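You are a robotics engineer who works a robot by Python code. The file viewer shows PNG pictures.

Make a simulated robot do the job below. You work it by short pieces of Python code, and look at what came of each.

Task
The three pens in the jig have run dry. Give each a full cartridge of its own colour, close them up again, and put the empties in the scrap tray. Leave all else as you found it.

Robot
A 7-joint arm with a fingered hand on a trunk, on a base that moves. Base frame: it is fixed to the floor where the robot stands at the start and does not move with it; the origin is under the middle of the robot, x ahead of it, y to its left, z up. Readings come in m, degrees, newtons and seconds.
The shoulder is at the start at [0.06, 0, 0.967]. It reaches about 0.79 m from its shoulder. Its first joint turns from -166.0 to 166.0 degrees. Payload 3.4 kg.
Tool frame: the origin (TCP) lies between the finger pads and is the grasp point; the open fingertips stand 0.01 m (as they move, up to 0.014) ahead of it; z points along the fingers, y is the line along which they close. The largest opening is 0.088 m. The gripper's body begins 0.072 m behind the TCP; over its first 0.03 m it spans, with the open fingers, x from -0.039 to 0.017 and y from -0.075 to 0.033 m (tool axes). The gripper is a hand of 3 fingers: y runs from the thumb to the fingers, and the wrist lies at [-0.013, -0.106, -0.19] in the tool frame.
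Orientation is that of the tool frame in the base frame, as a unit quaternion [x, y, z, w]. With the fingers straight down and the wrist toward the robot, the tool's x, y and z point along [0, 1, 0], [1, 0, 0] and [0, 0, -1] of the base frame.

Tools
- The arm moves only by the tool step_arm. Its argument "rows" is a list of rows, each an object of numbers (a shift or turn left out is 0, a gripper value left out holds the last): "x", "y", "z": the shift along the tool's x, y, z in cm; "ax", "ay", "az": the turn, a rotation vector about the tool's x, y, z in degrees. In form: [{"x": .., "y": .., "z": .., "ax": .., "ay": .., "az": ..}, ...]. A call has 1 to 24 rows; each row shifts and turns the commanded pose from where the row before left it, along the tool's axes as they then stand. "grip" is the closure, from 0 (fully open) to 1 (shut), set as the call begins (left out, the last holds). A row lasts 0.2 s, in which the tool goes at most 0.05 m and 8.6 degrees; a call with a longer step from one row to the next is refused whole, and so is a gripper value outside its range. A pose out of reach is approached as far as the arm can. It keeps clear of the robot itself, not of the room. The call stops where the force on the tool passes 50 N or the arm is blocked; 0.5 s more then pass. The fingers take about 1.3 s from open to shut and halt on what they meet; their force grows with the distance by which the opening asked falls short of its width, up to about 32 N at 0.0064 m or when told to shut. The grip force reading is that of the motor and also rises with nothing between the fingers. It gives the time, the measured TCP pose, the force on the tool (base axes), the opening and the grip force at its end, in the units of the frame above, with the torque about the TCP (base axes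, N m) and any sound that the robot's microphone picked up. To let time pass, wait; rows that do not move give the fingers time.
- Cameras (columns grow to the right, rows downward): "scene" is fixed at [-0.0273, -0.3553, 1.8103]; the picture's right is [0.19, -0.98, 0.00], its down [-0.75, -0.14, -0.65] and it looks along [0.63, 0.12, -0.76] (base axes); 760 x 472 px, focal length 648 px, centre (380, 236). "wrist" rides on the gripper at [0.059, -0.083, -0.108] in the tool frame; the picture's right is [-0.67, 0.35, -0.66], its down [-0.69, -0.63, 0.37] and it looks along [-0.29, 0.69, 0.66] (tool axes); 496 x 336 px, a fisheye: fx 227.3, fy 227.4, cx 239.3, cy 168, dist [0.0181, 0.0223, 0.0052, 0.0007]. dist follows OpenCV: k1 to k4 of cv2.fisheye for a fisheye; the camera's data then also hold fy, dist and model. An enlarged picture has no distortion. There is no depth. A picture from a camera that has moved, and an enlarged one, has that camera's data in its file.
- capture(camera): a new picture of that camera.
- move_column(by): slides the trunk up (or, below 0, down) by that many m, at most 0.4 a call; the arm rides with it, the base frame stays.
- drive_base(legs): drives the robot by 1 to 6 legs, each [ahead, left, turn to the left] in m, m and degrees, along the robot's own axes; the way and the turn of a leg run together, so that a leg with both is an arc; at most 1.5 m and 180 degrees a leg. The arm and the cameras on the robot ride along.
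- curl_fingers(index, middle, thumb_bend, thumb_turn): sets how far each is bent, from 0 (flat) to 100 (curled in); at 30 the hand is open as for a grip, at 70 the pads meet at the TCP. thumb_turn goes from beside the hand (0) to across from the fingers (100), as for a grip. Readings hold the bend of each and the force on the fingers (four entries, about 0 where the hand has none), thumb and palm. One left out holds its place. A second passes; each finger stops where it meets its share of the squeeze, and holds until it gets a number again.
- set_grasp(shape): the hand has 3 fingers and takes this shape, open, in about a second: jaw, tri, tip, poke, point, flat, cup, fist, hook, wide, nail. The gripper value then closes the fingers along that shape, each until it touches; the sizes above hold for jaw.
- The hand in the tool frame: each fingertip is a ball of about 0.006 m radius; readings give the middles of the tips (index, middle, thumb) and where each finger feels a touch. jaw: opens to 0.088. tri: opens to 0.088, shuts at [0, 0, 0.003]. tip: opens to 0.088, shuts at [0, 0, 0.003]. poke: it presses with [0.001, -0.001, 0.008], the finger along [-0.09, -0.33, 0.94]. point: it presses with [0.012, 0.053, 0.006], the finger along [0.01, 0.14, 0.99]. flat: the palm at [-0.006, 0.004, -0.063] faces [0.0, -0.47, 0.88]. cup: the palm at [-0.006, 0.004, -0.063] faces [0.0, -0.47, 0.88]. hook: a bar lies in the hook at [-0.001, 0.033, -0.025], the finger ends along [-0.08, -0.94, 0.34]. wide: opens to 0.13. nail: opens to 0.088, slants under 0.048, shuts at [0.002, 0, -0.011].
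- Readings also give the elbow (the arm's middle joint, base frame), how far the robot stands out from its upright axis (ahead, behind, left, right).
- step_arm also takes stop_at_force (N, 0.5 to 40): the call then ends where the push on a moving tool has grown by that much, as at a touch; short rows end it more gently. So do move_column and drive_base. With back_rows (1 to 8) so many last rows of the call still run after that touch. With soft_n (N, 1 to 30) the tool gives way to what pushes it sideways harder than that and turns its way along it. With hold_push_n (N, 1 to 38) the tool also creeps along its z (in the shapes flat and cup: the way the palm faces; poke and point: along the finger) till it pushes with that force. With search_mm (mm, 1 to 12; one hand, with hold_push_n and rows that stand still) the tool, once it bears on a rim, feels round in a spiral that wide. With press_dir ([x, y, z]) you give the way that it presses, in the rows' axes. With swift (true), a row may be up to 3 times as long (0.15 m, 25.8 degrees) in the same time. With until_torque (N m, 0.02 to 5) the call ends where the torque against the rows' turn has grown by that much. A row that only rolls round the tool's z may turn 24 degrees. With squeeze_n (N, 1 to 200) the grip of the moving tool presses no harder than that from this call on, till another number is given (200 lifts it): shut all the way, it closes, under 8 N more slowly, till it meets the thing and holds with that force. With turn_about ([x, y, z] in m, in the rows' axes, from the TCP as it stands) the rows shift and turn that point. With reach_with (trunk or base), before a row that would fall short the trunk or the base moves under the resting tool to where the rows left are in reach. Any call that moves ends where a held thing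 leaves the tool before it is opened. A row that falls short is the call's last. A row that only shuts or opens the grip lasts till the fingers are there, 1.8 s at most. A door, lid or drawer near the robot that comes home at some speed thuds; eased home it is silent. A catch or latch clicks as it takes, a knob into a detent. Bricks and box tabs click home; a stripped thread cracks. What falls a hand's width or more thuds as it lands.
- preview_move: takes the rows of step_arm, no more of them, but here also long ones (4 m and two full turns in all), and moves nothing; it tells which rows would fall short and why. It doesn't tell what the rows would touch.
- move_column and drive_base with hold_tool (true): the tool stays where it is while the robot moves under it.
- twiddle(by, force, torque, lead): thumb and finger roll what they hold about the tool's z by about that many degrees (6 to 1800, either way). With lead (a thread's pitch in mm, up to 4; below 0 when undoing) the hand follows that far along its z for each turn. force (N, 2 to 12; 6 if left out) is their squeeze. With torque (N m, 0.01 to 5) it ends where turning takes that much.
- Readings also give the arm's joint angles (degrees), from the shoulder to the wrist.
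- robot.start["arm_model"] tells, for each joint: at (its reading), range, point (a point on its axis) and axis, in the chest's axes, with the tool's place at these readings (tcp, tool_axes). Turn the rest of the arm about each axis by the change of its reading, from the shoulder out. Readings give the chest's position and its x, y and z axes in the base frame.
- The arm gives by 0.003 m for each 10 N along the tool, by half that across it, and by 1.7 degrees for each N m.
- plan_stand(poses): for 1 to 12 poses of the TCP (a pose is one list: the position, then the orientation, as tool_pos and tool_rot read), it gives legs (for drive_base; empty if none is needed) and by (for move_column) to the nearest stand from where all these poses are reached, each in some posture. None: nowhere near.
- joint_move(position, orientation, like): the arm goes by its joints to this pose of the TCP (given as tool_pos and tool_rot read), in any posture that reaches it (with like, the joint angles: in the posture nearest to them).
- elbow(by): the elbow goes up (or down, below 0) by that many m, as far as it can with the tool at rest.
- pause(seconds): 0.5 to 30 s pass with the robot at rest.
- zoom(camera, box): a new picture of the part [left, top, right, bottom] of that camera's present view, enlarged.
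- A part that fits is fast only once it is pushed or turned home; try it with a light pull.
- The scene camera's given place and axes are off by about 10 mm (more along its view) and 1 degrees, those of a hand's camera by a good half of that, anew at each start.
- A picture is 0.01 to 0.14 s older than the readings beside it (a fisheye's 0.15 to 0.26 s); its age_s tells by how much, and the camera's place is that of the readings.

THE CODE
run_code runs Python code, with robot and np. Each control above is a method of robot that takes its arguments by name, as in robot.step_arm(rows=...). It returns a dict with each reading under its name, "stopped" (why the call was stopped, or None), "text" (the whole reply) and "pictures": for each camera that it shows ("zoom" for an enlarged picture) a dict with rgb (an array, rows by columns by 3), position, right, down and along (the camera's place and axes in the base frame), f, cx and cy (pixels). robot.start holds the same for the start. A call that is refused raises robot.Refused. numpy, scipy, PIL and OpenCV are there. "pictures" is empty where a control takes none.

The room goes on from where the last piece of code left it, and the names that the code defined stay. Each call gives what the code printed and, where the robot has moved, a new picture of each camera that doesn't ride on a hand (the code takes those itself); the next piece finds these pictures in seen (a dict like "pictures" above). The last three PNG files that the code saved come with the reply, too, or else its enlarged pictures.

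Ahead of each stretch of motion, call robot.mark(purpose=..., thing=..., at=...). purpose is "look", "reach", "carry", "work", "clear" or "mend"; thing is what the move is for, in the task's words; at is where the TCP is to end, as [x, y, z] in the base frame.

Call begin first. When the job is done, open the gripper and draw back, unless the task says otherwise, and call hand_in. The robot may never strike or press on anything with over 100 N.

Request:
begin()

```text
The code runs in /workdir/runs/start0.
clock: 0.0
tool_pos: [0.1803, -0.3264, 1.0296]
tool_rot: [0.707, 0.707, -0.001, 0.0]
wrist_force: [0.0, -0.1, 0.2]
moment: [-0.02, 0.01, 0.04]
finger_gap: 0.0875
grasp_force: 0.0
shape: jaw
bend: [30.0, 30.0, 30.0, 97.0]
finger forces: [0.0, 0.0, 0.0, 0.0, 0.1, 0.0]
fingertips: [[0.005, 0.049, 0.0022], [-0.0094, 0.05, 0.0026], [0.0004, -0.0501, 0.0008]]
joint angles: [18.4, -3.7, -66.4, 99.0, 34.0, 80.6, -90.1]
elbow: [0.0486, -0.0272, 1.2253]
trunk travel left (down, up): [-0.44, 0.15]
robot x, y, heading: [-0.0027, -0.0017, 0.1]
stands out: [0.245, 0.245, 0.237, 0.375]
chest position: [-0.0005, 0.0002, 0.9661]
chest axes: [[1.0, 0.0, 0.0009], [0.0, 1.0, -0.0001], [-0.0009, 0.0001, 1.0]]
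at 0 s; pictures: scene
```

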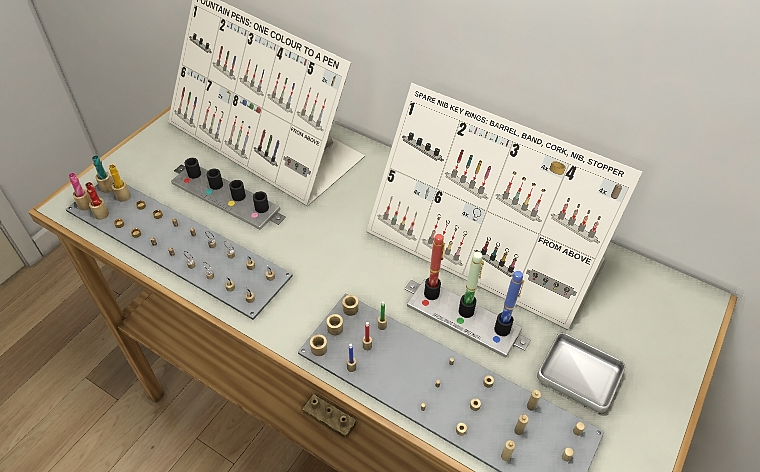

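```python
from PIL import Image
import json
print({k:v for k,v in robot.start.items() if k not in('pictures','text')})
print({k:v for k,v in robot.start['pictures']['scene'].items() if k!='rgb'})
def Z(cam,box,name):
    r=robot.zoom(camera=cam,box=box)
    p=r['pictures']['zoom']
    Image.fromarray(p['rgb']).save(name)
    print(name,p['rgb'].shape,{k:v for k,v in p.items() if k!='rgb'})
    return p
z1=Z('scene',[160,0,360,210],'z1.png')
z2=Z('scene',[395,220,555,360],'z2.png')
z3=Z('scene',[290,280,420,390],'z3.png')
```

```text
{'stopped': None, 'clock': 0.0, 'tool_pos': [0.1803, -0.3264, 1.0296], 'tool_rot': [0.707, 0.707, -0.001, 0.0], 'wrist_force': [0.0, -0.1, 0.2], 'moment': [-0.02, 0.01, 0.04], 'finger_gap': 0.0875, 'grasp_force': 0.0, 'shape': 'jaw', 'bend': [30.0, 30.0, 30.0, 97.0], 'finger forces': [0.0, 0.0, 0.0, 0.0, 0.1, 0.0], 'fingertips': [[0.005, 0.049, 0.0022], [-0.0094, 0.05, 0.0026], [0.0004, -0.0501, 0.0008]], 'joint angles': [18.4, -3.7, -66.4, 99.0, 34.0, 80.6, -90.1], 'elbow': [0.0486, -0.0272, 1.2253], 'trunk travel left (down, up)': [-0.44, 0.15], 'robot x, y, heading': [-0.0027, -0.0017, 0.1], 'stands out': [0.245, 0.245, 0.237, 0.375], 'chest position': [-0.0005, 0.0002, 0.9661], 'chest axes': [[1.0, 0.0, 0.0009], [0.0, 1.0, -0.0001], [-0.0009, 0.0001, 1.0]], 'arm_model': {'at': [18.45, -3.67, -66.4, 99.01, 33.97, 80.61, -90.05], 'range': [[-164.0, 164.0], [-84.0, 118.0], [-147.0, 147.0], [2.0, 147.0], [-164.0, 164.0], [-115.0, 115.0], [-172.0, 172.0]], 'point': [[0.0607, -0.0001, -0.1532], [0.0609, -0.0001, 0.0003], [0.0562, 0.0015, 0.0783], [0.0483, -0.0289, 0.261], [0.0564, -0.1316, 0.2819], [0.077, -0.34, 0.2542], [0.119, -0.34, 0.1983]], 'axis': [[-0.0009, 0.0001, -1.0], [0.3165, 0.9486, -0.0002], [-0.0599, 0.0202, 0.998], [0.9942, 0.0903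, 0.0579], [0.0973, -0.9866, -0.131], [0.7992, -0.001, 0.601], [0.601, 0.0, -0.7992]], 'slides': [False, False, False, False, False, False, False], 'tcp': [0.1827, -0.3273, 0.0643], 'tool_axes': [[0.0001, 1.0, 0.0], [1.0, -0.0001, -0.001], [-0.001, 0.0, -1.0]]}}
{'position': array([-0.0273, -0.3553,  1.8103]), 'right': array([ 0.1869, -0.9824,  0.    ]), 'down': array([-0.7505, -0.1428, -0.6453]), 'along': array([ 0.6339,  0.1206, -0.7639]), 'f': 648.4, 'cx': 380.0, 'cy': 236.0, 'age_s': 0.104}
z1.png (472, 760, 3) {'position': array([-0.0273, -0.3553,  1.8103]), 'right': array([ 0.1869, -0.9824,  0.    ]), 'down': array([-0.7505, -0.1428, -0.6453]), 'along': array([ 0.6339,  0.1206, -0.7639]), 'f': 1457.4, 'cx': 649.7, 'cy': 530.4, 'age_s': 0.104}
z2.png (472, 760, 3) {'position': array([-0.0273, -0.3553,  1.8103]), 'right': array([ 0.1869, -0.9824,  0.    ]), 'down': array([-0.7505, -0.1428, -0.6453]), 'along': array([ 0.6339,  0.1206, -0.7639]), 'f': 2186.1, 'cx': 59.7, 'cy': 53.9, 'age_s': 0.104}
z3.png (472, 760, 3) {'position': array([-0.0273, -0.3553,  1.8103]), 'right': array([ 0.1869, -0.9824,  0.    ]), 'down': array([-0.7505, -0.1428, -0.6453]), 'along': array([ 0.6339,  0.1206, -0.7639]), 'f': 2782.2, 'cx': 487.3, 'cy': -188.8, 'age_s': 0.104}
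at 0 s; pictures: z1.png, z2.png, z3.png
```

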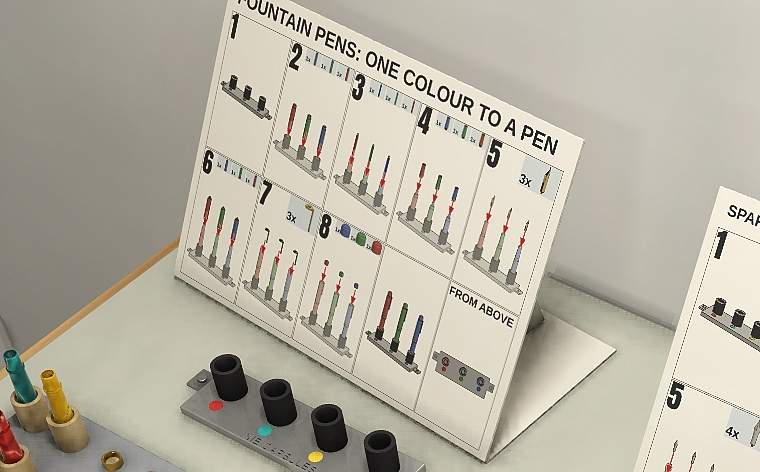

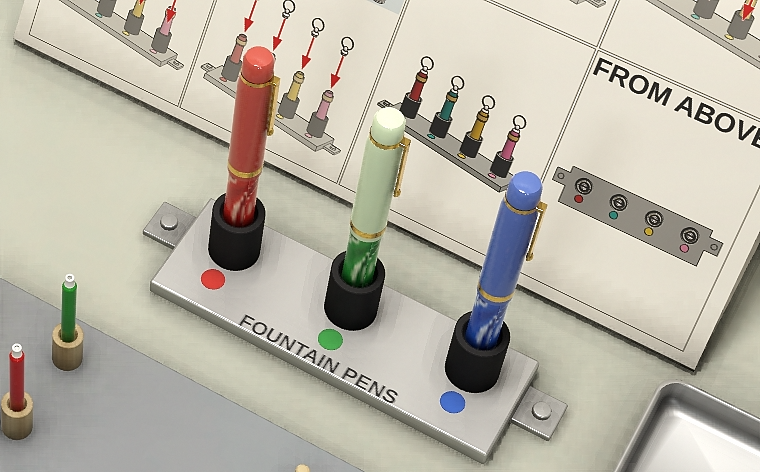

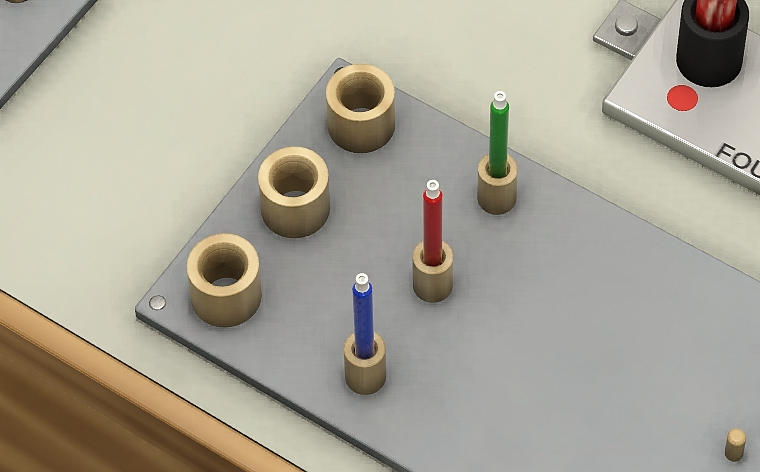

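```python
z1=Z('scene',[180,0,280,90],'z1.png')
z2=Z('scene',[255,30,345,130],'z2.png')
z3=Z('scene',[165,65,265,160],'z3.png')
```

```text
z1.png (472, 760, 3) {'position': array([-0.0273, -0.3553,  1.8103]), 'right': array([ 0.1869, -0.9824,  0.    ]), 'down': array([-0.7505, -0.1428, -0.6453]), 'along': array([ 0.6339,  0.1206, -0.7639]), 'f': 3400.5, 'cx': 1166.7, 'cy': 1237.7, 'age_s': 0.104}
z2.png (472, 760, 3) {'position': array([-0.0273, -0.3553,  1.8103]), 'right': array([ 0.1869, -0.9824,  0.    ]), 'down': array([-0.7505, -0.1428, -0.6453]), 'along': array([ 0.6339,  0.1206, -0.7639]), 'f': 3060.5, 'cx': 757.6, 'cy': 972.3, 'age_s': 0.104}
z3.png (472, 760, 3) {'position': array([-0.0273, -0.3553,  1.8103]), 'right': array([ 0.1869, -0.9824,  0.    ]), 'down': array([-0.7505, -0.1428, -0.6453]), 'along': array([ 0.6339,  0.1206, -0.7639]), 'f': 3221.5, 'cx': 1199.8, 'cy': 849.6, 'age_s': 0.104}
at 0 s; pictures: z1.png, z2.png, z3.png
```

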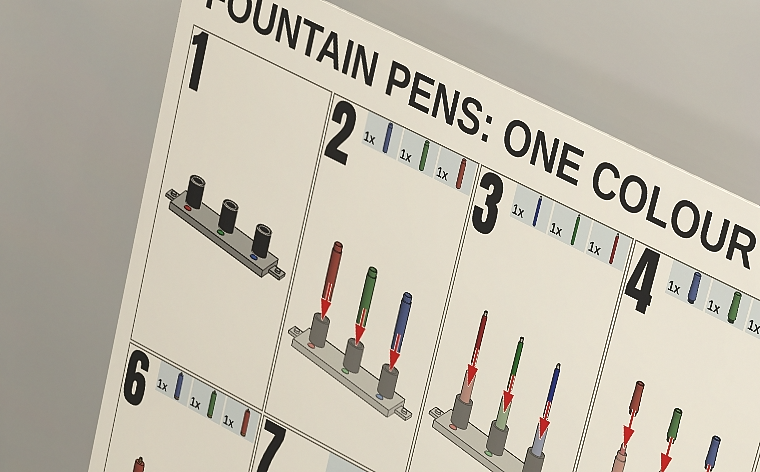

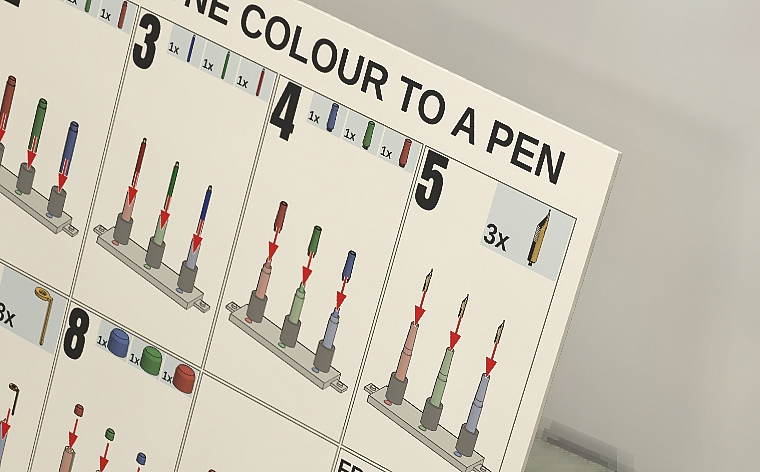

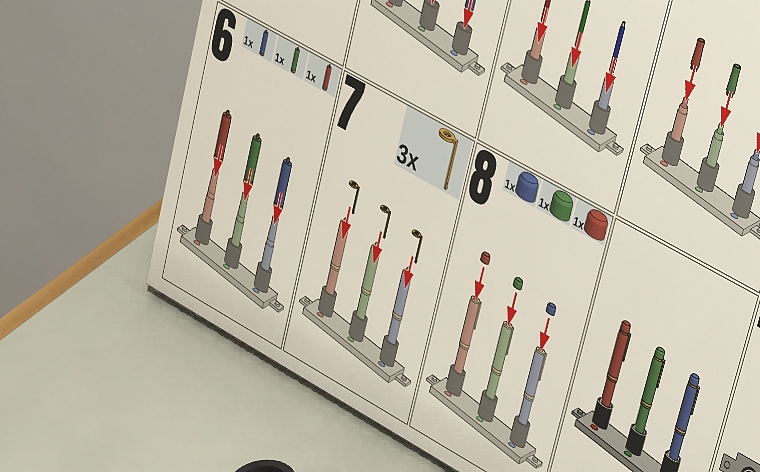

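```python
z1=Z('scene',[225,95,325,200],'z1.png')
z2=Z('scene',[405,340,615,472],'z2.png')
z3=Z('scene',[520,315,650,425],'z3.png')
```

```text
z1.png (472, 760, 3) {'position': array([-0.0273, -0.3553,  1.8103]), 'right': array([ 0.1869, -0.9824,  0.    ]), 'down': array([-0.7505, -0.1428, -0.6453]), 'along': array([ 0.6339,  0.1206, -0.7639]), 'f': 2914.7, 'cx': 852.0, 'cy': 633.8, 'age_s': 0.104}
z2.png (472, 760, 3) {'position': array([-0.0273, -0.3553,  1.8103]), 'right': array([ 0.1869, -0.9824,  0.    ]), 'down': array([-0.7505, -0.1428, -0.6453]), 'along': array([ 0.6339,  0.1206, -0.7639]), 'f': 2318.5, 'cx': -84.8, 'cy': -371.9, 'age_s': 0.104}
z3.png (472, 760, 3) {'position': array([-0.0273, -0.3553,  1.8103]), 'right': array([ 0.1869, -0.9824,  0.    ]), 'down': array([-0.7505, -0.1428, -0.6453]), 'along': array([ 0.6339,  0.1206, -0.7639]), 'f': 2782.2, 'cx': -499.6, 'cy': -339.0, 'age_s': 0.104}
at 0 s; pictures: z1.png, z2.png, z3.png
```

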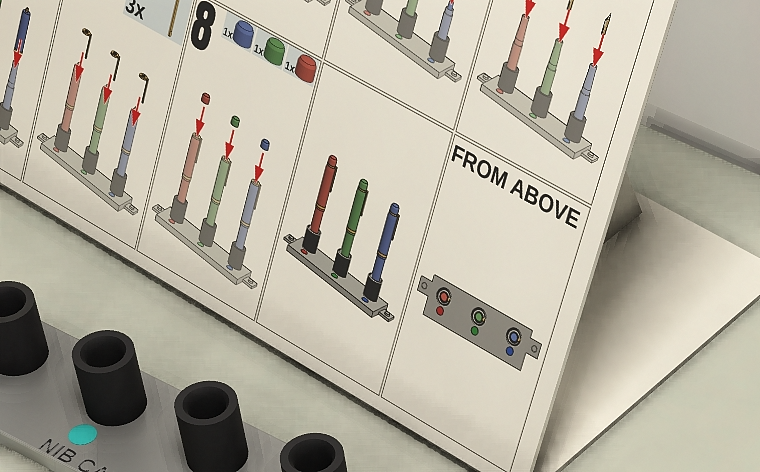

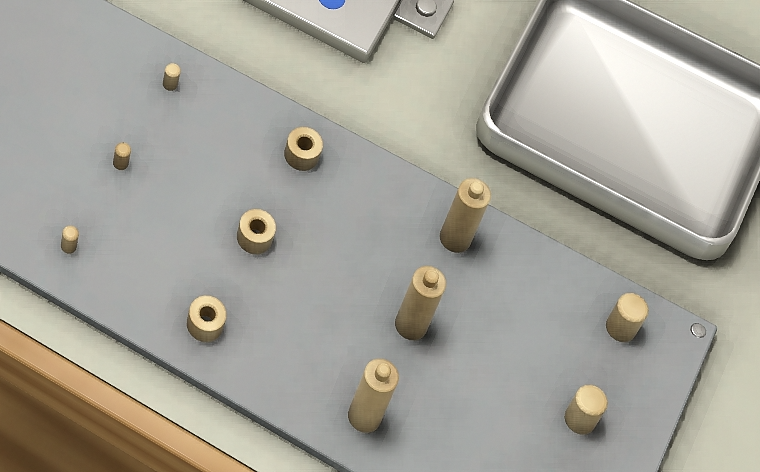

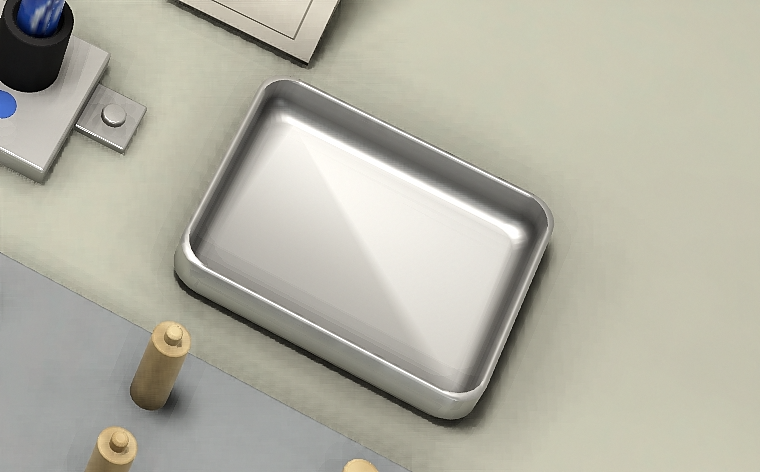

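```python
def Z6(cam,cx,cy,name,k=6,up=1):
    W,H=(760,472) if cam=='scene' else (496,336)
    w=W/k;h=H/k
    x0=min(max(cx-w/2,0),W-w);y0=min(max(cy-h/2,0),H-h)
    r=robot.zoom(camera=cam,box=[x0,y0,x0+w,y0+h])
    p=r['pictures']['zoom']
    im=Image.fromarray(p['rgb'])
    if up!=1: im=im.resize((int(im.width*up),int(im.height*up)),Image.LANCZOS)
    im.save(name)
    return p
z1=Z6('scene',285,65,'z1.png',k=9,up=1.5)
z2=Z6('scene',470,275,'z2.png',k=5,up=1.5)
r=robot.capture(camera='wrist'); w0=r['pictures']['wrist']; Image.fromarray(w0['rgb']).resize((992,672)).save('z3.png')
print({k:v for k,v in w0.items() if k!='rgb'})
```

```text
{'position': array([ 0.0974, -0.2685,  1.1386]), 'right': array([ 0.348 , -0.6696,  0.6561]), 'down': array([-0.6296, -0.6854, -0.3656]), 'along': array([ 0.6946, -0.2859, -0.6602]), 'f': 227.3, 'cx': 239.3, 'cy': 168.0, 'fy': 227.4, 'dist': array([0.0181, 0.0223, 0.0052, 0.0007]), 'model': 'fisheye', 'age_s': 0.177}
at 0 s; pictures: z1.png, z2.png, z3.png
```

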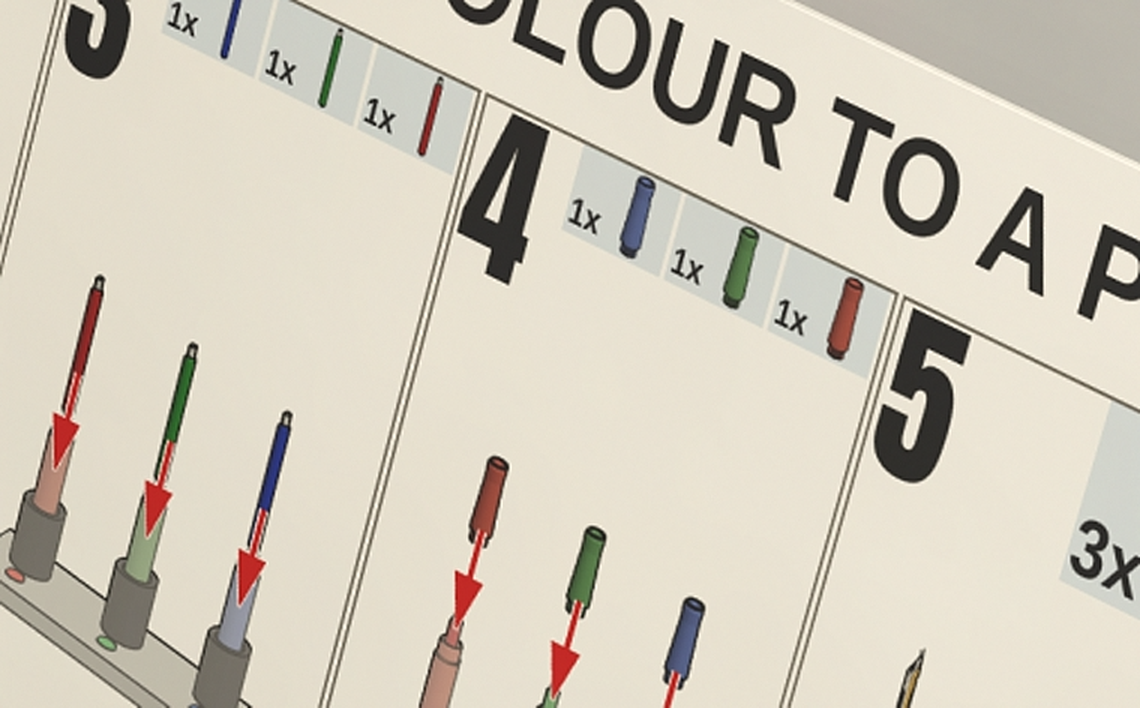

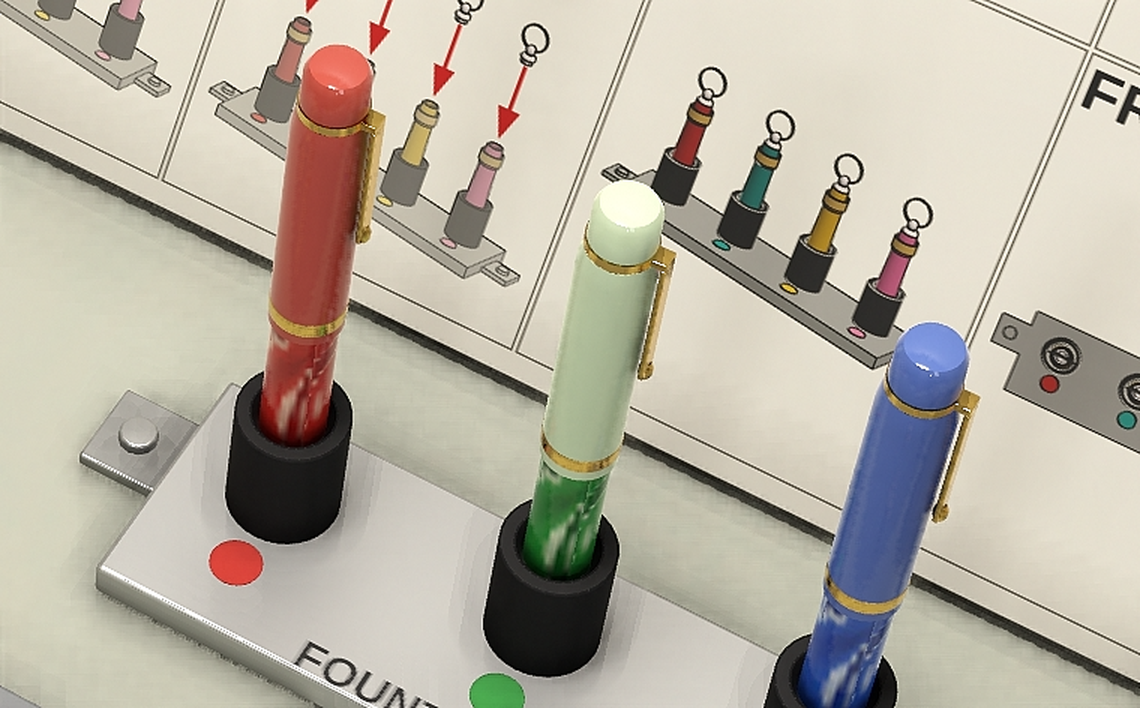

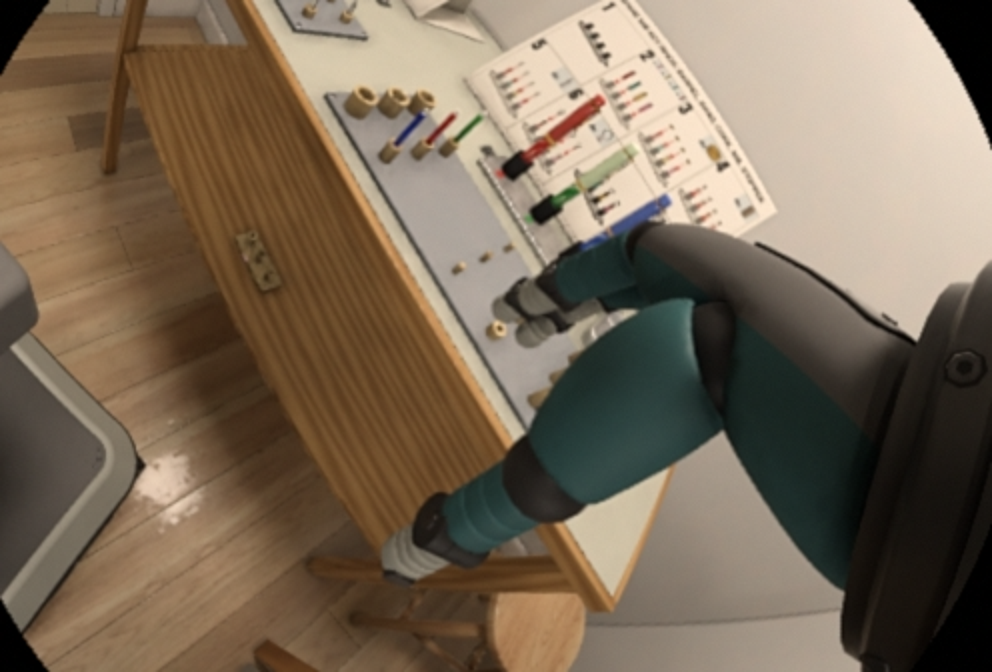

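```python
wa=Z('wrist',[155,25,265,100],'z1.png')
wb=Z('wrist',[230,35,350,135],'z2.png')
wc=Z('wrist',[205,100,305,215],'z3.png')
```

```text
z1.png (496, 496, 3) {'position': array([ 0.0974, -0.2685,  1.1386]), 'right': array([ 0.348 , -0.6696,  0.6561]), 'down': array([-0.6296, -0.6854, -0.3656]), 'along': array([ 0.6946, -0.2859, -0.6602]), 'f': 864.1, 'cx': 384.0, 'cy': 706.9, 'age_s': 0.177}
z2.png (496, 496, 3) {'position': array([ 0.0974, -0.2685,  1.1386]), 'right': array([ 0.348 , -0.6696,  0.6561]), 'down': array([-0.6296, -0.6854, -0.3656]), 'along': array([ 0.6946, -0.2859, -0.6602]), 'f': 775.5, 'cx': 35.5, 'cy': 580.9, 'age_s': 0.177}
z3.png (496, 496, 3) {'position': array([ 0.0974, -0.2685,  1.1386]), 'right': array([ 0.348 , -0.6696,  0.6561]), 'down': array([-0.6296, -0.6854, -0.3656]), 'along': array([ 0.6946, -0.2859, -0.6602]), 'f': 932.7, 'cx': 178.1, 'cy': 294.8, 'age_s': 0.177}
at 0 s; pictures: z1.png, z2.png, z3.png
```

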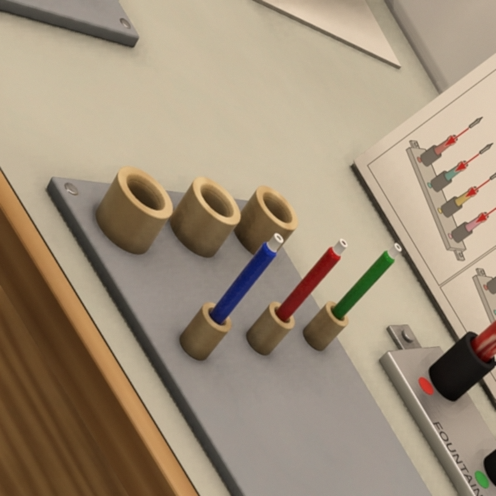

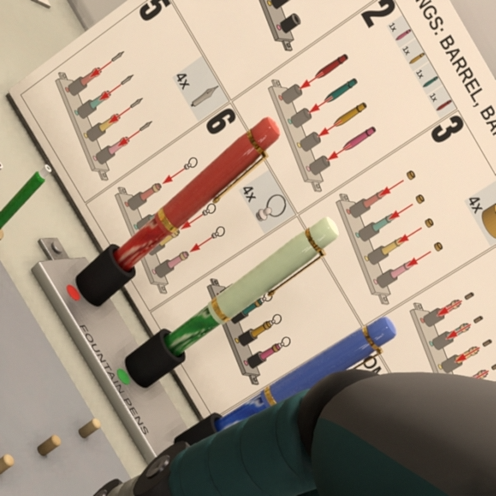

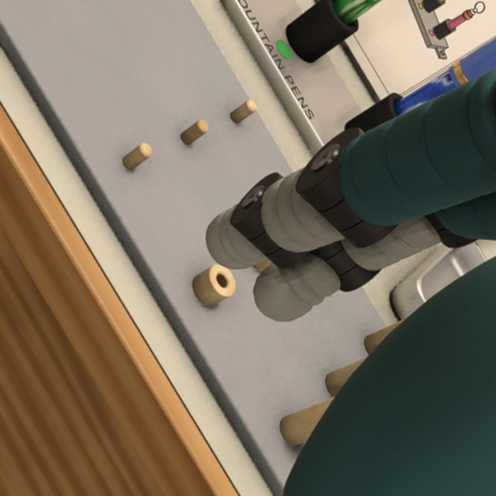

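```python
from scipy.spatial.transform import Rotation as Rot
np.set_printoptions(precision=4,suppress=True,linewidth=150)
S0=robot.start['pictures']['scene']
def cam(p,f=None,cx=None,cy=None):
    d={k:v for k,v in p.items() if k!='rgb'}
    if f is not None: d.update(f=f,cx=cx,cy=cy); d.pop('dist',None); d.pop('fy',None); d.pop('model',None)
    return d
def ray(c,u,v):
    x=(u-c['cx'])/c['f']; y=(v-c['cy'])/c.get('fy',c['f'])
    if c.get('model')=='fisheye':
        import cv2
        q=cv2.fisheye.undistortPoints(np.array([[[x,y]]],float),np.eye(3),np.array(c['dist'],float))[0,0]; x,y=q
    d=x*np.array(c['right'])+y*np.array(c['down'])+np.array(c['along'])
    return np.array(c['position']),d/np.linalg.norm(d)
def tri(rs):
    A=np.zeros((3,3));b=np.zeros(3)
    for o,d in rs:
        M=np.eye(3)-np.outer(d,d);A+=M;b+=M@o
    p=np.linalg.solve(A,b)
    return p,[round(float(np.linalg.norm(np.cross(p-o,d))),4) for o,d in rs]
def proj(c,p):
    q=np.array(p)-c['position']; x,y,z=q@c['right'],q@c['down'],q@c['along']
    if c.get('model')=='fisheye':
        r=np.hypot(x,y);th=np.arctan2(r,z);k=c['dist'];td=th*(1+k[0]*th**2+k[1]*th**4+k[2]*th**6+k[3]*th**8)
        return np.array([c['cx']+c['f']*td*x/r,c['cy']+c['fy']*td*y/r])
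    return np.array([c['cx']+c['f']*x/z,c['cy']+c['f']*y/z])
def onz(c,u,v,z):
    o,d=ray(c,u,v);return o+d*(z-o[2])/d[2]
sA=cam(S0,2782.2,487.3,-188.8); sB=cam(S0,2186.1,59.7,53.9); sC=cam(S0,2318.5,-84.8,-371.9)
pairs={'cartB':((sA,362,279),(wa,279,238)),'cartR':((sA,433,185),(wa,343,243)),'cartG':((sA,500,96),(wa,398,247)),
'cup1':((sA,224,260),(wa,146,192)),'cup2':((sA,294,173),(wa,216,200)),'cup3':((sA,361,89),(wa,275,206)),
'screw':((sA,158,302),(wa,71,189)),'rdot':((sA,683,97),(wa,426,386)),'jscrew':((sA,626,23),(wa,407,334)),
'topR':((sB,259,58),(wb,274,126)),'topG':((sB,388,120),(wb,333,227)),'topB':((sB,525,184),(wb,393,324)),'gdot':((sB,330,339),(wb,123,376)),
'peg1':((sC,70,232),(wc,145,150)),'peg2':((sC,123,149),(wc,201,126)),'peg3':((sC,173,70),(wc,250,105)),'nib1':((sC,208,313),(wc,222,281))}
for k,v in pairs.items():
    print(k,*tri([ray(*a) for a in v]))
```

```text
cartB [ 0.4745 -0.2093  0.933 ] [0.0043, 0.0043]
cartR [ 0.5188 -0.2261  0.9329] [0.0048, 0.0048]
cartG [ 0.5622 -0.243   0.9338] [0.0051, 0.0051]
cup1 [ 0.5021 -0.1462  0.8803] [0.005, 0.005]
cup2 [ 0.5455 -0.1633  0.881 ] [0.0054, 0.0054]
cup3 [ 0.5895 -0.1798  0.8813] [0.0062, 0.0062]
screw [ 0.4922 -0.1205  0.8563] [0.005, 0.005]
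rdot [ 0.6239 -0.3087  0.8633] [0.0046, 0.0046]
jscrew [ 0.6601 -0.2786  0.858 ] [0.0056, 0.0056]
topR [ 0.6414 -0.317   1.0243] [0.0068, 0.0068]
topG [ 0.6154 -0.3811  1.0252] [0.0058, 0.0058]
topB [ 0.5891 -0.4446  1.0277] [0.0059, 0.0059]
gdot [ 0.5974 -0.373   0.8654] [0.0043, 0.0043]
peg1 [ 0.4267 -0.3359  0.8733] [0.0016, 0.0016]
peg2 [ 0.4705 -0.3525  0.8737] [0.0025, 0.0025]
peg3 [ 0.5136 -0.3689  0.8751] [0.0034, 0.0034]
nib1 [ 0.4003 -0.399   0.8754] [0.0012, 0.0012]
at 0 s; pictures: none, as the robot has not moved
```

```python
import cv2,pickle,os
ZS={}
def zs(name,cx,cy,k=6,camn='scene'):
    p=Z6(camn,cx,cy,'tmp.png',k=k); ZS[name]=p; return p
for n,(cx,cy) in dict(cups=(350,325),carts=(365,338),penR=(440,270),penG=(470,290),penB=(505,308),pegs=(455,392),posts=(540,425),posts2=(520,440),tray=(582,373)).items():
    zs(n,cx,cy)
os.remove('tmp.png')
def grid(p,name,up=1.5,step=50,crop=None):
    im=p['rgb'] if isinstance(p,dict) else p
    x0=y0=0
    if crop: x0,y0,x1,y1=crop; im=im[y0:y1,x0:x1]
    im=cv2.resize(im,None,fx=up,fy=up,interpolation=cv2.INTER_CUBIC).copy()
    H,W=im.shape[:2]
    for x in range((x0+step-1)//step*step,x0+int(W/up),step):
        X=int(round((x-x0+0.5)*up-0.5)); cv2.line(im,(X,0),(X,8),(255,0,255),1); cv2.putText(im,str(x),(X+2,20),0,0.4,(255,0,255),1)
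    for y in range((y0+step-1)//step*step,y0+int(H/up),step):
        Y=int(round((y-y0+0.5)*up-0.5)); cv2.line(im,(0,Y),(8,Y),(255,0,255),1); cv2.putText(im,str(y),(10,Y+4),0,0.4,(255,0,255),1)
    Image.fromarray(im).save(name)
Image.fromarray(ZS['penG']['rgb']).save('z1.png');Image.fromarray(ZS['posts']['rgb']).save('z2.png');Image.fromarray(ZS['pegs']['rgb']).save('z3.png')
for n in ZS: print(n,ZS[n]['f'],ZS[n]['cx'],ZS[n]['cy'])
```

```text
cups 3892.5 560.1 -298.3
carts 3892.5 470.0 -376.3
penR 3892.5 19.8 31.9
penG 3892.5 -160.3 -88.2
penB 3892.5 -370.4 -196.2
pegs 3892.5 -70.2 -700.5
posts 3892.5 -580.5 -898.6
posts2 3888.8 -459.6 -943.4
tray 3892.5 -832.6 -586.4
at 0 s; pictures: z1.png, z2.png, z3.png
```

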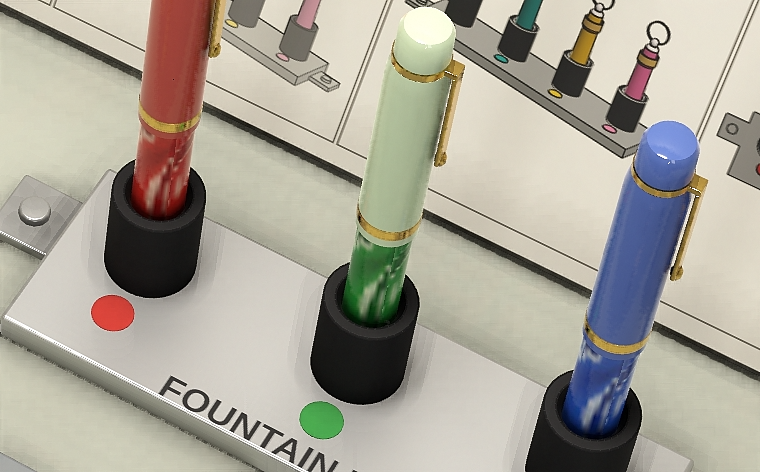

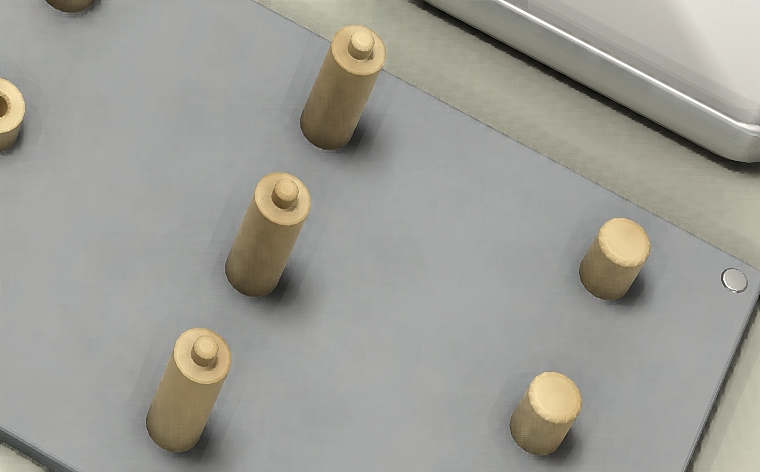

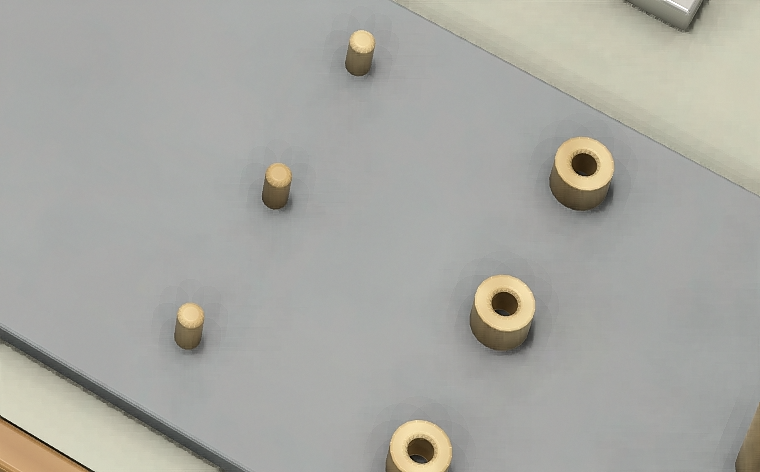

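```python
zb=0.856
def height(c,base,top,z0):
    b=onz(c,*base,z0); o,d=ray(c,*top)
    t=((b-o)[:2]@d[:2])/(d[:2]@d[:2]); p=o+t*d
    return b,p
def wid(c,px,p): return px*((p-c['position'])@c['along'])/c['f']
c=ZS['posts']
for n,b,t,w in [('fat3',(606,273),(624,241),52),('fat2',(537,428),(555,396),53),('tall3',(327,123),(358,49),54),('tall2',(253,270),(283,198),55)]:
    B,T=height(c,b,t,zb); print(n,B,T,wid(c,w,T))
c=ZS['pegs']
for n,b,t,w in [('peg3',(359,63),(362,40),27),('peg2',(276,196),(278,173),27),('peg1',(188,336),(190,313),27)]:
    B,T=height(c,b,t,zb); print(n,B,T,wid(c,w,T))
c=ZS['penG']
B,T=height(c,(357,361),(371,300),0.864);print('sleeve',B,T,wid(c,96,T))
for n,t,w in [('band',(389,215),62),('ring',(424,55),62),('top',(427,29),56),('barrel',(378,270),56)]:
    B,T=height(c,(357,361),t,0.864);print(n,T,wid(c,w,T))
B,T=height(c,(357,361),(424,55),0.864)
k=onz(c,458,66,T[2]); print('clip',k-T,np.degrees(np.arctan2(*(k-T)[[1,0]])))
B2,T2=height(c,(585,465),(666,170),0.864); k=onz(c,700,181,T2[2]); print('clipB',T2,k-T2,np.degrees(np.arctan2(*(k-T2)[[1,0]])))
c=sA
for n,b,t,w in [('cartB',(365,374),(362,279),20),('holder',(365,374),(365,348),41),('cup',(225,294),(224,260),72),('cupin',(225,294),(224,260),44)]:
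    B,T=height(c,b,t,zb); print(n,B,T,wid(c,w,T))
S=cam(S0)
for n,uv in dict(tray=(582,373),t1=(560,333),t2=(626,364),t3=(608,407),t4=(538,370),edge1=(290,349),edge2=(475,472),card1=(366,232),card2=(568,328)).items():
    print(n,onz(S,*uv,0.85 if n[0]!='t' else 0.87))
```

```text
fat3 [ 0.4358 -0.5762  0.856 ] [ 0.4358 -0.5763  0.8754] 0.013106050563533235
fat2 [ 0.3915 -0.5591  0.856 ] [ 0.3915 -0.5591  0.8763] 0.01299506686381593
tall3 [ 0.464  -0.5045  0.856 ] [ 0.4639 -0.5048  0.8986] 0.013731469417074966
tall2 [ 0.4197 -0.4875  0.856 ] [ 0.4196 -0.4878  0.8992] 0.013611130181781226
peg3 [ 0.5164 -0.3722  0.856 ] [ 0.5164 -0.3719  0.8686] 0.007366567927283314
peg2 [ 0.4722 -0.3549  0.856 ] [ 0.4722 -0.3546  0.8689] 0.007185193345703618
peg1 [ 0.428  -0.3375  0.856 ] [ 0.428  -0.3374  0.8694] 0.007002279424544474
sleeve [ 0.6185 -0.3851  0.864 ] [ 0.6184 -0.3859  0.8954] 0.027241884603696774
band [ 0.6184 -0.3866  0.9367] 0.017088494769158254
ring [ 0.6183 -0.388   1.0086] 0.016210328904171952
top [ 0.6184 -0.3875  1.0194] 0.014524081379816643
barrel [ 0.6184 -0.3863  0.9103] 0.01572595538271769
clip [-0.002 -0.009  0.   ] -102.38764344718356
clipB [ 0.5954 -0.4525  1.005 ] [-0.0019 -0.0087  0.    ] -102.22207680308037
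cartB [ 0.4783 -0.2114  0.856 ] [ 0.4786 -0.2126  0.9263] 0.007283468742224826
holder [ 0.4783 -0.2114  0.856 ] [ 0.4785 -0.212   0.8759] 0.015497797104879227
cup [ 0.5023 -0.15    0.856 ] [ 0.5028 -0.1513  0.8811] 0.027701796815104984
cupin [ 0.5023 -0.15    0.856 ] [ 0.5028 -0.1513  0.8811] 0.016928875831453048
tray [ 0.53   -0.5805  0.87  ]
t1 [ 0.5994 -0.5449  0.87  ]
t2 [ 0.56  -0.651  0.87 ]
t3 [ 0.4777 -0.6196  0.87  ]
t4 [ 0.5222 -0.5107  0.87  ]
edge1 [ 0.4956 -0.101   0.85  ]
edge2 [ 0.3459 -0.4277  0.85  ]
card1 [ 0.7745 -0.175   0.85  ]
card2 [ 0.6256 -0.5624  0.85  ]
at 0 s; pictures: none, as the robot has not moved
```

```python
def Rtool(yaw,tilt=0):
    # tool y points along heading yaw (deg), z down; tilt about tool x
    a=np.radians(yaw); y=np.array([np.cos(a),np.sin(a),0]); z=np.array([0,0,-1.]); x=np.cross(y,z)
    return Rot.from_matrix(np.c_[x,y,z])*Rot.from_rotvec([np.radians(tilt),0,0])
AM=robot.start['arm_model']
def fk(q):
    R=Rot.identity(); t=np.zeros(3); pts=[]
    for i in range(7):
        p=np.array(AM['point'][i]); a=np.array(AM['axis'][i]); a=a/np.linalg.norm(a)
        pts.append(R.apply(p)+t)
        Ri=Rot.from_rotvec(a*np.radians(q[i]-AM['at'][i]))
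        t=t+R.apply(p-Ri.apply(p)); R=R*Ri
    return R.apply(AM['tcp'])+t, R*Rot.from_matrix(np.array(AM['tool_axes']).T), np.array(pts)
from scipy.optimize import least_squares
rng_=np.array(AM['range'])
def ik(p,R,base,h,q0):
    Rb=Rot.from_euler('z',base[2],degrees=True)
    pl=Rb.inv().apply(np.array(p)-[base[0],base[1],h]); Rl=Rb.inv()*R
    def f(q):
        t,r,_=fk(q); return np.r_[(t-pl)*1000,(r*Rl.inv()).as_rotvec()*300,(q-q0)*0.003]
    s=least_squares(f,np.clip(q0,rng_[:,0]+1,rng_[:,1]-1),bounds=(rng_[:,0],rng_[:,1]))
    return s.x,np.linalg.norm(s.fun[:6])
P=[('capRup',[.644,-.321,1.10],-30),('capBup',[.592,-.451,1.10],-30),('secR',[.644,-.321,.96],-50),('secB',[.592,-.451,.96],-50),('cartB',[.4785,-.212,.92],-50),('cartBup',[.4785,-.212,1.0],-50),('cartG',[.566,-.246,.92],-50),('peg3',[.516,-.372,.88],-50),('fat3',[.436,-.576,.92],-30),('tray',[.53,-.58,.89],-50)]
print(robot.plan_stand(poses=[list(p)+list(Rtool(y).as_quat()) for n,p,y in P])['text'])
q0=np.array(AM['at'])
for base,h in [((0.12,-0.08,-20),1.0),((0.12,-0.08,-20),1.08),((0.10,-0.12,-20),1.05),((0.15,-0.10,-20),0.966)]:
    print(base,h)
    for n,p,y in P:
        q,e=ik(p,Rtool(y),base,h,q0); print('  ',n,np.round(q),round(e,1),'margin',np.round(np.minimum(q-rng_[:,0],rng_[:,1]-q).min()),'elbow',fk(q)[2][3])
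```

```text
legs: [[0.075, -0.225, 0.0]]
by: 0.1
(0.12, -0.08, -20) 1.0
   capRup [-40.  26. -65.  73.  31.  59. -13.] 0.0 margin 56.0 elbow [0.1776 0.0558 0.2288]
   capBup [ -8.  32. -55.  61.  44.  66. -31.] 0.0 margin 49.0 elbow [ 0.217  -0.0065  0.2113]
   secR [-54.  45. -80.  94.  47.  43.  -2.] 0.0 margin 53.0 elbow [0.1988 0.1346 0.1786]
   secB [-26.  39. -65.  87.  47.  41. -19.] 0.0 margin 60.0 elbow [0.231  0.0481 0.1945]
   cartB [ 66. -48.  62. 143.  46.  34.  -3.] 0.0 margin 4.0 elbow [0.0149 0.1802 0.1855]
   cartBup [ 62. -48.  49. 133.  33.  48.   3.] 0.0 margin 14.0 elbow [-0.0008  0.1693  0.1912]
   cartG [-35.   3. -29. 123. -41.  31.  68.] 0.0 margin 24.0 elbow [0.1047 0.0105 0.259 ]
   peg3 [-50.  27. -75. 123.  57.  19. -35.] 0.0 margin 24.0 elbow [0.1666 0.0744 0.2288]
   fat3 [ 19.  38. -44.  83.  65.  54. -75.] 0.0 margin 61.0 elbow [ 0.2237 -0.0824  0.1892]
   tray [  7.  49. -48.  74.  60.  40. -39.] 0.0 margin 69.0 elbow [ 0.2691 -0.0497  0.1524]
(0.12, -0.08, -20) 1.08
   capRup [-44.  27. -66.  88.  36.  46. -18.] 0.0 margin 59.0 elbow [0.1762 0.0684 0.226 ]
   capBup [-13.  31. -53.  78.  46.  52. -38.] 0.0 margin 63.0 elbow [0.2136 0.0057 0.2138]
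   secR [-51.  49. -70. 100.  53.  31.  -6.] 0.0 margin 47.0 elbow [0.2145 0.1363 0.1638]
   secB [-22.  43. -56.  94.  56.  30. -27.] 0.0 margin 53.0 elbow [0.2488 0.0442 0.1783]
   cartB [-104.   30.  -97.  147.   32.   10.   13.] 3.4 margin 0.0 elbow [0.0626 0.1311 0.2278]
   cartBup [ 66. -48.  62. 143.  46.  34.  -3.] 0.0 margin 4.0 elbow [0.0149 0.1802 0.1855]
   cartG [-76.  45. -78. 127.  64.  21. -13.] 0.0 margin 20.0 elbow [0.1399 0.1736 0.1807]
   peg3 [  5.  22. -13. 125.  56.  -4. -43.] 0.0 margin 22.0 elbow [ 0.1887 -0.0184  0.2289]
   fat3 [ 22.  45. -38.  87.  75.  47. -86.] 0.0 margin 60.0 elbow [ 0.2406 -0.0972  0.1654]
   tray [ 10.  55. -40.  77.  69.  31. -49.] 0.0 margin 63.0 elbow [ 0.2826 -0.0623  0.1265]
(0.1, -0.12, -20) 1.05
   capRup [-51.  30. -71.  82.  34.  51. -11.] 0.0 margin 64.0 elbow [0.173  0.087  0.2212]
   capBup [-21.  28. -57.  76.  40.  54. -29.] 0.0 margin 61.0 elbow [0.2014 0.0233 0.2209]
   secR [-58.  51. -76.  96.  49.  38.   3.] 0.0 margin 51.0 elbow [0.199  0.1589 0.1572]
   secB [-33.  42. -64.  94.  51.  34. -17.] 0.0 margin 53.0 elbow [0.2334 0.0757 0.1832]
   cartB [-21.  -6.  -1. 143. -60.  32. 100.] 0.0 margin 4.0 elbow [0.0666 0.0016 0.2628]
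   cartBup [ 66. -58.  62. 136.  47.  47.   3.] 0.0 margin 11.0 elbow [0.0013 0.2063 0.1512]
   cartG [-85.  54. -87. 122.  60.  33.  -1.] 0.0 margin 25.0 elbow [0.1118 0.2084 0.1516]
   peg3 [-45.  28. -59. 126.  66.   9. -37.] 0.0 margin 21.0 elbow [0.1788 0.0766 0.222 ]
   fat3 [ 13.  36. -41.  95.  71.  44. -82.] 0.0 margin 52.0 elbow [ 0.2259 -0.0627  0.1948]
   tray [  1.  49. -45.  84.  65.  30. -43.] 0.0 margin 63.0 elbow [ 0.2739 -0.0266  0.1516]
(0.15, -0.1, -20) 0.966
   capRup [-39.  12. -53.  75.  11.  60.  -2.] 0.0 margin 55.0 elbow [0.1348 0.0244 0.2511]
   capBup [-14.  24. -58.  65.  38.  69. -29.] 0.0 margin 46.0 elbow [0.1857 0.0003 0.2313]
   secR [-66.  47. -94. 100.  50.  50.  -5.] 0.0 margin 47.0 elbow [0.1699 0.1574 0.1799]
   secB [-37.  32. -76.  94.  43.  43. -19.] 0.0 margin 53.0 elbow [0.1981 0.0618 0.2154]
   cartB [ 55. -55.  49. 145.  38.  44.   2.] 0.0 margin 2.0 elbow [-0.0345  0.1786  0.1674]
   cartBup [ 56. -55.  40. 133.  30.  57.   3.] 0.0 margin 14.0 elbow [-0.0317  0.1762  0.1714]
   cartG [ -8.  -8.   1. 127. -39.  38.  66.] 0.0 margin 20.0 elbow [0.0577 0.     0.2629]
   peg3 [ -3.  -3. -20. 129. -27.  19.  35.] 0.0 margin 18.0 elbow [ 0.0807 -0.011   0.2619]
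   fat3 [ 16.  30. -48.  89.  61.  56. -75.] 0.0 margin 58.0 elbow [ 0.1983 -0.0667  0.2139]
   tray [  2.  40. -51.  84.  57.  40. -42.] 0.0 margin 63.0 elbow [ 0.2438 -0.0336  0.1857]
at 0 s; pictures: scene
```

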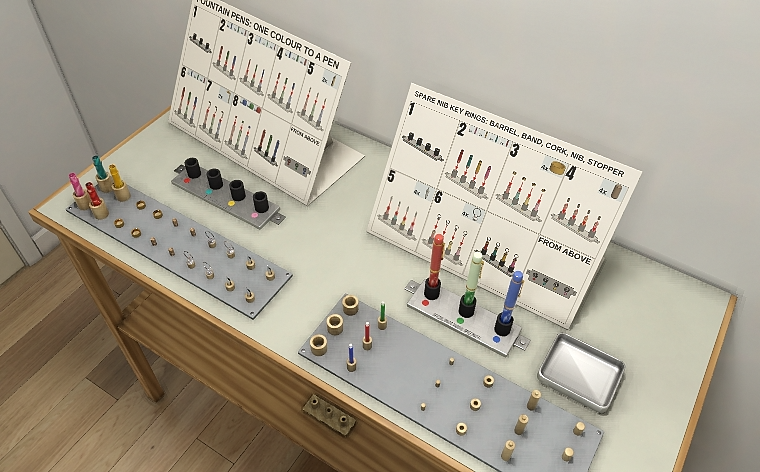

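```python
for base,h in [((0.08,-0.08,-20),1.0),((0.08,-0.06,-20),1.03),((0.07,-0.10,-20),1.03),((0.09,-0.06,-20),0.966)]:
    print(base,h)
    qq=np.array([-20,35,-60,85,45,50,-25.])
    for n,p,y in P:
        q,e=ik(p,Rtool(y),base,h,qq); print('  ',n,np.round(q),round(e,1),'margin',np.round(np.minimum(q-rng_[:,0],rng_[:,1]-q).min()))
```

```text
(0.08, -0.08, -20) 1.0
   capRup [-31.  36. -63.  59.  39.  65. -11.] 0.0 margin 50.0
   capBup [ -3.  41. -55.  46.  49.  71. -25.] 0.0 margin 44.0
   secR [-46.  48. -71.  82.  41.  45.   6.] 0.0 margin 65.0
   secB [-22.  45. -62.  77.  46.  44. -12.] 0.0 margin 70.0
   cartB [-26.  -9. -14. 134. -49.  35.  79.] 0.0 margin 13.0
   cartBup [-17. -16.  -4. 125. -35.  47.  61.] 0.0 margin 22.0
   cartG [-77.  47. -88. 113.  48.  36.   1.] 0.0 margin 34.0
   peg3 [-43.  29. -65. 115.  47.  20. -21.] 0.0 margin 32.0
   fat3 [ 15.  43. -47.  77.  68.  54. -70.] 0.0 margin 61.0
   tray [  6.  55. -49.  65.  59.  42. -31.] 0.0 margin 63.0
(0.08, -0.06, -20) 1.03
   capRup [-29.  37. -61.  63.  41.  60. -15.] 0.0 margin 55.0
   capBup [ -1.  43. -53.  48.  51.  67. -28.] 0.0 margin 46.0
   secR [-41.  49. -67.  82.  44.  41.   3.] 0.0 margin 65.0
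   secB [-17.  48. -58.  75.  49.  41. -15.] 0.0 margin 70.0
   cartB [-33.  -4. -25. 136. -56.  29.  84.] 0.0 margin 11.0
   cartBup [-17. -13.  -9. 128. -39.  41.  63.] 0.0 margin 19.0
   cartG [-70.  44. -80. 114.  49.  29.  -1.] 0.0 margin 33.0
   peg3 [-29.  31. -52. 113.  53.  15. -29.] 0.0 margin 34.0
   fat3 [ 20.  49. -44.  72.  71.  54. -72.] 0.0 margin 61.0
   tray [ 11.  61. -47.  58.  60.  41. -31.] 0.0 margin 56.0
(0.07, -0.1, -20) 1.03
   capRup [-37.  36. -64.  66.  38.  59. -10.] 0.0 margin 56.0
   capBup [-12.  39. -56.  58.  47.  63. -26.] 0.0 margin 52.0
   secR [-48.  51. -70.  84.  43.  42.   9.] 0.0 margin 63.0
   secB [-26.  46. -61.  81.  47.  40. -11.] 0.0 margin 66.0
   cartB [-40.  -3. -24. 135. -56.  33.  90.] 0.0 margin 12.0
   cartBup [-25. -12.  -8. 128. -41.  45.  71.] 0.0 margin 19.0
   cartG [-77.  49. -83. 113.  49.  33.   6.] 0.0 margin 34.0
   peg3 [-41.  32. -59. 117.  51.  15. -21.] 0.0 margin 30.0
   fat3 [ 11.  42. -46.  84.  71.  49. -74.] 0.0 margin 63.0
   tray [  2.  55. -48.  70.  60.  37. -32.] 0.0 margin 63.0
(0.09, -0.06, -20) 0.966
   capRup [-22.  37. -61.  48.  41.  72. -11.] 0.0 margin 43.0
   capBup [ 16.  51. -53.  14.  57.  84. -16.] 1.3 margin 12.0
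   secR [-43.  45. -72.  78.  39.  49.   5.] 0.0 margin 66.0
   secB [-17.  44. -62.  71.  45.  50. -12.] 0.0 margin 65.0
   cartB [-15. -14.  -7. 132. -40.  38.  65.] 0.0 margin 15.0
   cartBup [-11. -19.  -3. 121. -30.  51.  51.] 0.0 margin 26.0
   cartG [-77.  46. -94. 111.  48.  41.  -3.] 0.0 margin 36.0
   peg3 [-43.  28. -71. 112.  44.  26. -21.] 0.0 margin 35.0
   fat3 [ 20.  44. -47.  68.  65.  60. -65.] 0.0 margin 55.0
   tray [ 11.  56. -51.  56.  57.  49. -28.] 0.0 margin 54.0
at 0 s; pictures: none, as the robot has not moved
```

```python
LOG=[]
def show(r):
    print({k:r.get(k) for k in ['stopped','clock','tool_pos','tool_rot','wrist_force','moment','finger_gap','grasp_force','finger forces','fingertips','joint angles']})
    known={'stopped','clock','tool_pos','tool_rot','wrist_force','moment','finger_gap','grasp_force','finger forces','fingertips','joint angles','pictures','text','shape','bend','elbow','trunk travel left (down, up)','robot x, y, heading','stands out','chest position','chest axes'}
    ex={k:v for k,v in r.items() if k not in known}
    if ex: print('  extra',ex)
CUR={}
def upd(r,pr=True):
    global CUR
    if 'tool_pos' in r: CUR=r; LOG.append({k:v for k,v in r.items() if k!='pictures'})
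    if pr: show(r)
    return r
CUR=robot.start
VIEWS={}
def wview(name,k=3):
    """full wrist picture plus a tiling of enlargements, kept for measuring"""
    r=robot.capture(camera='wrist'); p=r['pictures']['wrist']
    VIEWS[name]=dict(full=p,pos=np.array(CUR['tool_pos']),rot=np.array(CUR['tool_rot']),zooms={})
    return p
def wzoom(name,key,P3=None,uv=None,half=28):
    V=VIEWS[name]
    if uv is None: uv=proj(V['full'],P3)
    u=min(max(uv[0],half),496-half); v=min(max(uv[1],half),336-half)
    p=robot.zoom(camera='wrist',box=[float(u-half),float(v-half),float(u+half),float(v+half)])['pictures']['zoom']
    V['zooms'][key]=p; return p
PT={'cartB':[.4785,-.212,.928],'cartR':[.5225,-.229,.928],'cartG':[.566,-.246,.928],'rdot':[.625,-.313,.864],'gdot':[.599,-.378,.864],'bdot':[.574,-.442,.864],
'peg1':[.428,-.3375,.869],'peg2':[.472,-.355,.869],'peg3':[.516,-.372,.869],'nib1':[.402,-.401,.872],'topR':[.644,-.321,1.022],'topG':[.618,-.386,1.022],'topB':[.592,-.451,1.022],
'fat2':[.3915,-.559,.876],'fat3':[.436,-.576,.876],'cup1':[.503,-.151,.881],'screw':[.493,-.124,.856],'jscrew':[.661,-.283,.858]}
wview('v0')
for k in ['cartB','cartG','rdot','gdot','peg1','peg3','nib1','topR','topG','topB','cup1']: wzoom('v0',k,PT[k])
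print(onz(w0,135,327,0),onz(w0,158,285,0))
robot.mark(purpose='reach',thing='the blue pen',at=[0.255,-0.45,1.03])
r=upd(robot.drive_base(legs=[[0.08,-0.12,0]]))
print(r['text'])
p=wview('v1'); Image.fromarray(p['rgb']).resize((992,672),Image.LANCZOS).save('z1.png')
```

```text
[ 0.0396 -0.6884  0.    ] [ 0.2805 -0.6821  0.    ]
{'stopped': None, 'clock': 1.4, 'tool_pos': [0.26, -0.4454, 1.0308], 'tool_rot': [0.707, 0.707, 0.0, 0.001], 'wrist_force': [0.3, -0.2, -0.3], 'moment': [-0.06, 0.01, 0.01], 'finger_gap': 0.0876, 'grasp_force': 0.0, 'finger forces': [0.0, 0.1, 0.0, 0.1, 0.1, 0.2], 'fingertips': [[0.005, 0.049, 0.0022], [-0.0094, 0.05, 0.0026], [0.0004, -0.0501, 0.0008]], 'joint angles': [18.4, -3.8, -66.3, 99.1, 33.9, 80.5, -90.0]}
clock: 1.4
tool_pos: [0.26, -0.4454, 1.0308]
tool_rot: [0.707, 0.707, 0.0, 0.001]
wrist_force: [0.3, -0.2, -0.3]
moment: [-0.06, 0.01, 0.01]
finger_gap: 0.0876
grasp_force: 0.0
shape: jaw
bend: [30.0, 30.0, 30.0, 97.0]
finger forces: [0.0, 0.1, 0.0, 0.1, 0.1, 0.2]
fingertips: [[0.005, 0.049, 0.0022], [-0.0094, 0.05, 0.0026], [0.0004, -0.0501, 0.0008]]
joint angles: [18.4, -3.8, -66.3, 99.1, 33.9, 80.5, -90.0]
elbow: [0.1274, -0.1476, 1.2281]
trunk travel left (down, up): [-0.44, 0.15]
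robot x, y, heading: [0.0798, -0.1177, -0.0]
stands out: [0.276, 0.276, 0.27, 0.374]
chest position: [0.0778, -0.1187, 0.9665]
chest axes: [[1.0, 0.0, 0.0014], [0.0, 1.0, -0.0009], [-0.0014, 0.0009, 1.0]]
at 1 s; pictures: scene, z1.png
```

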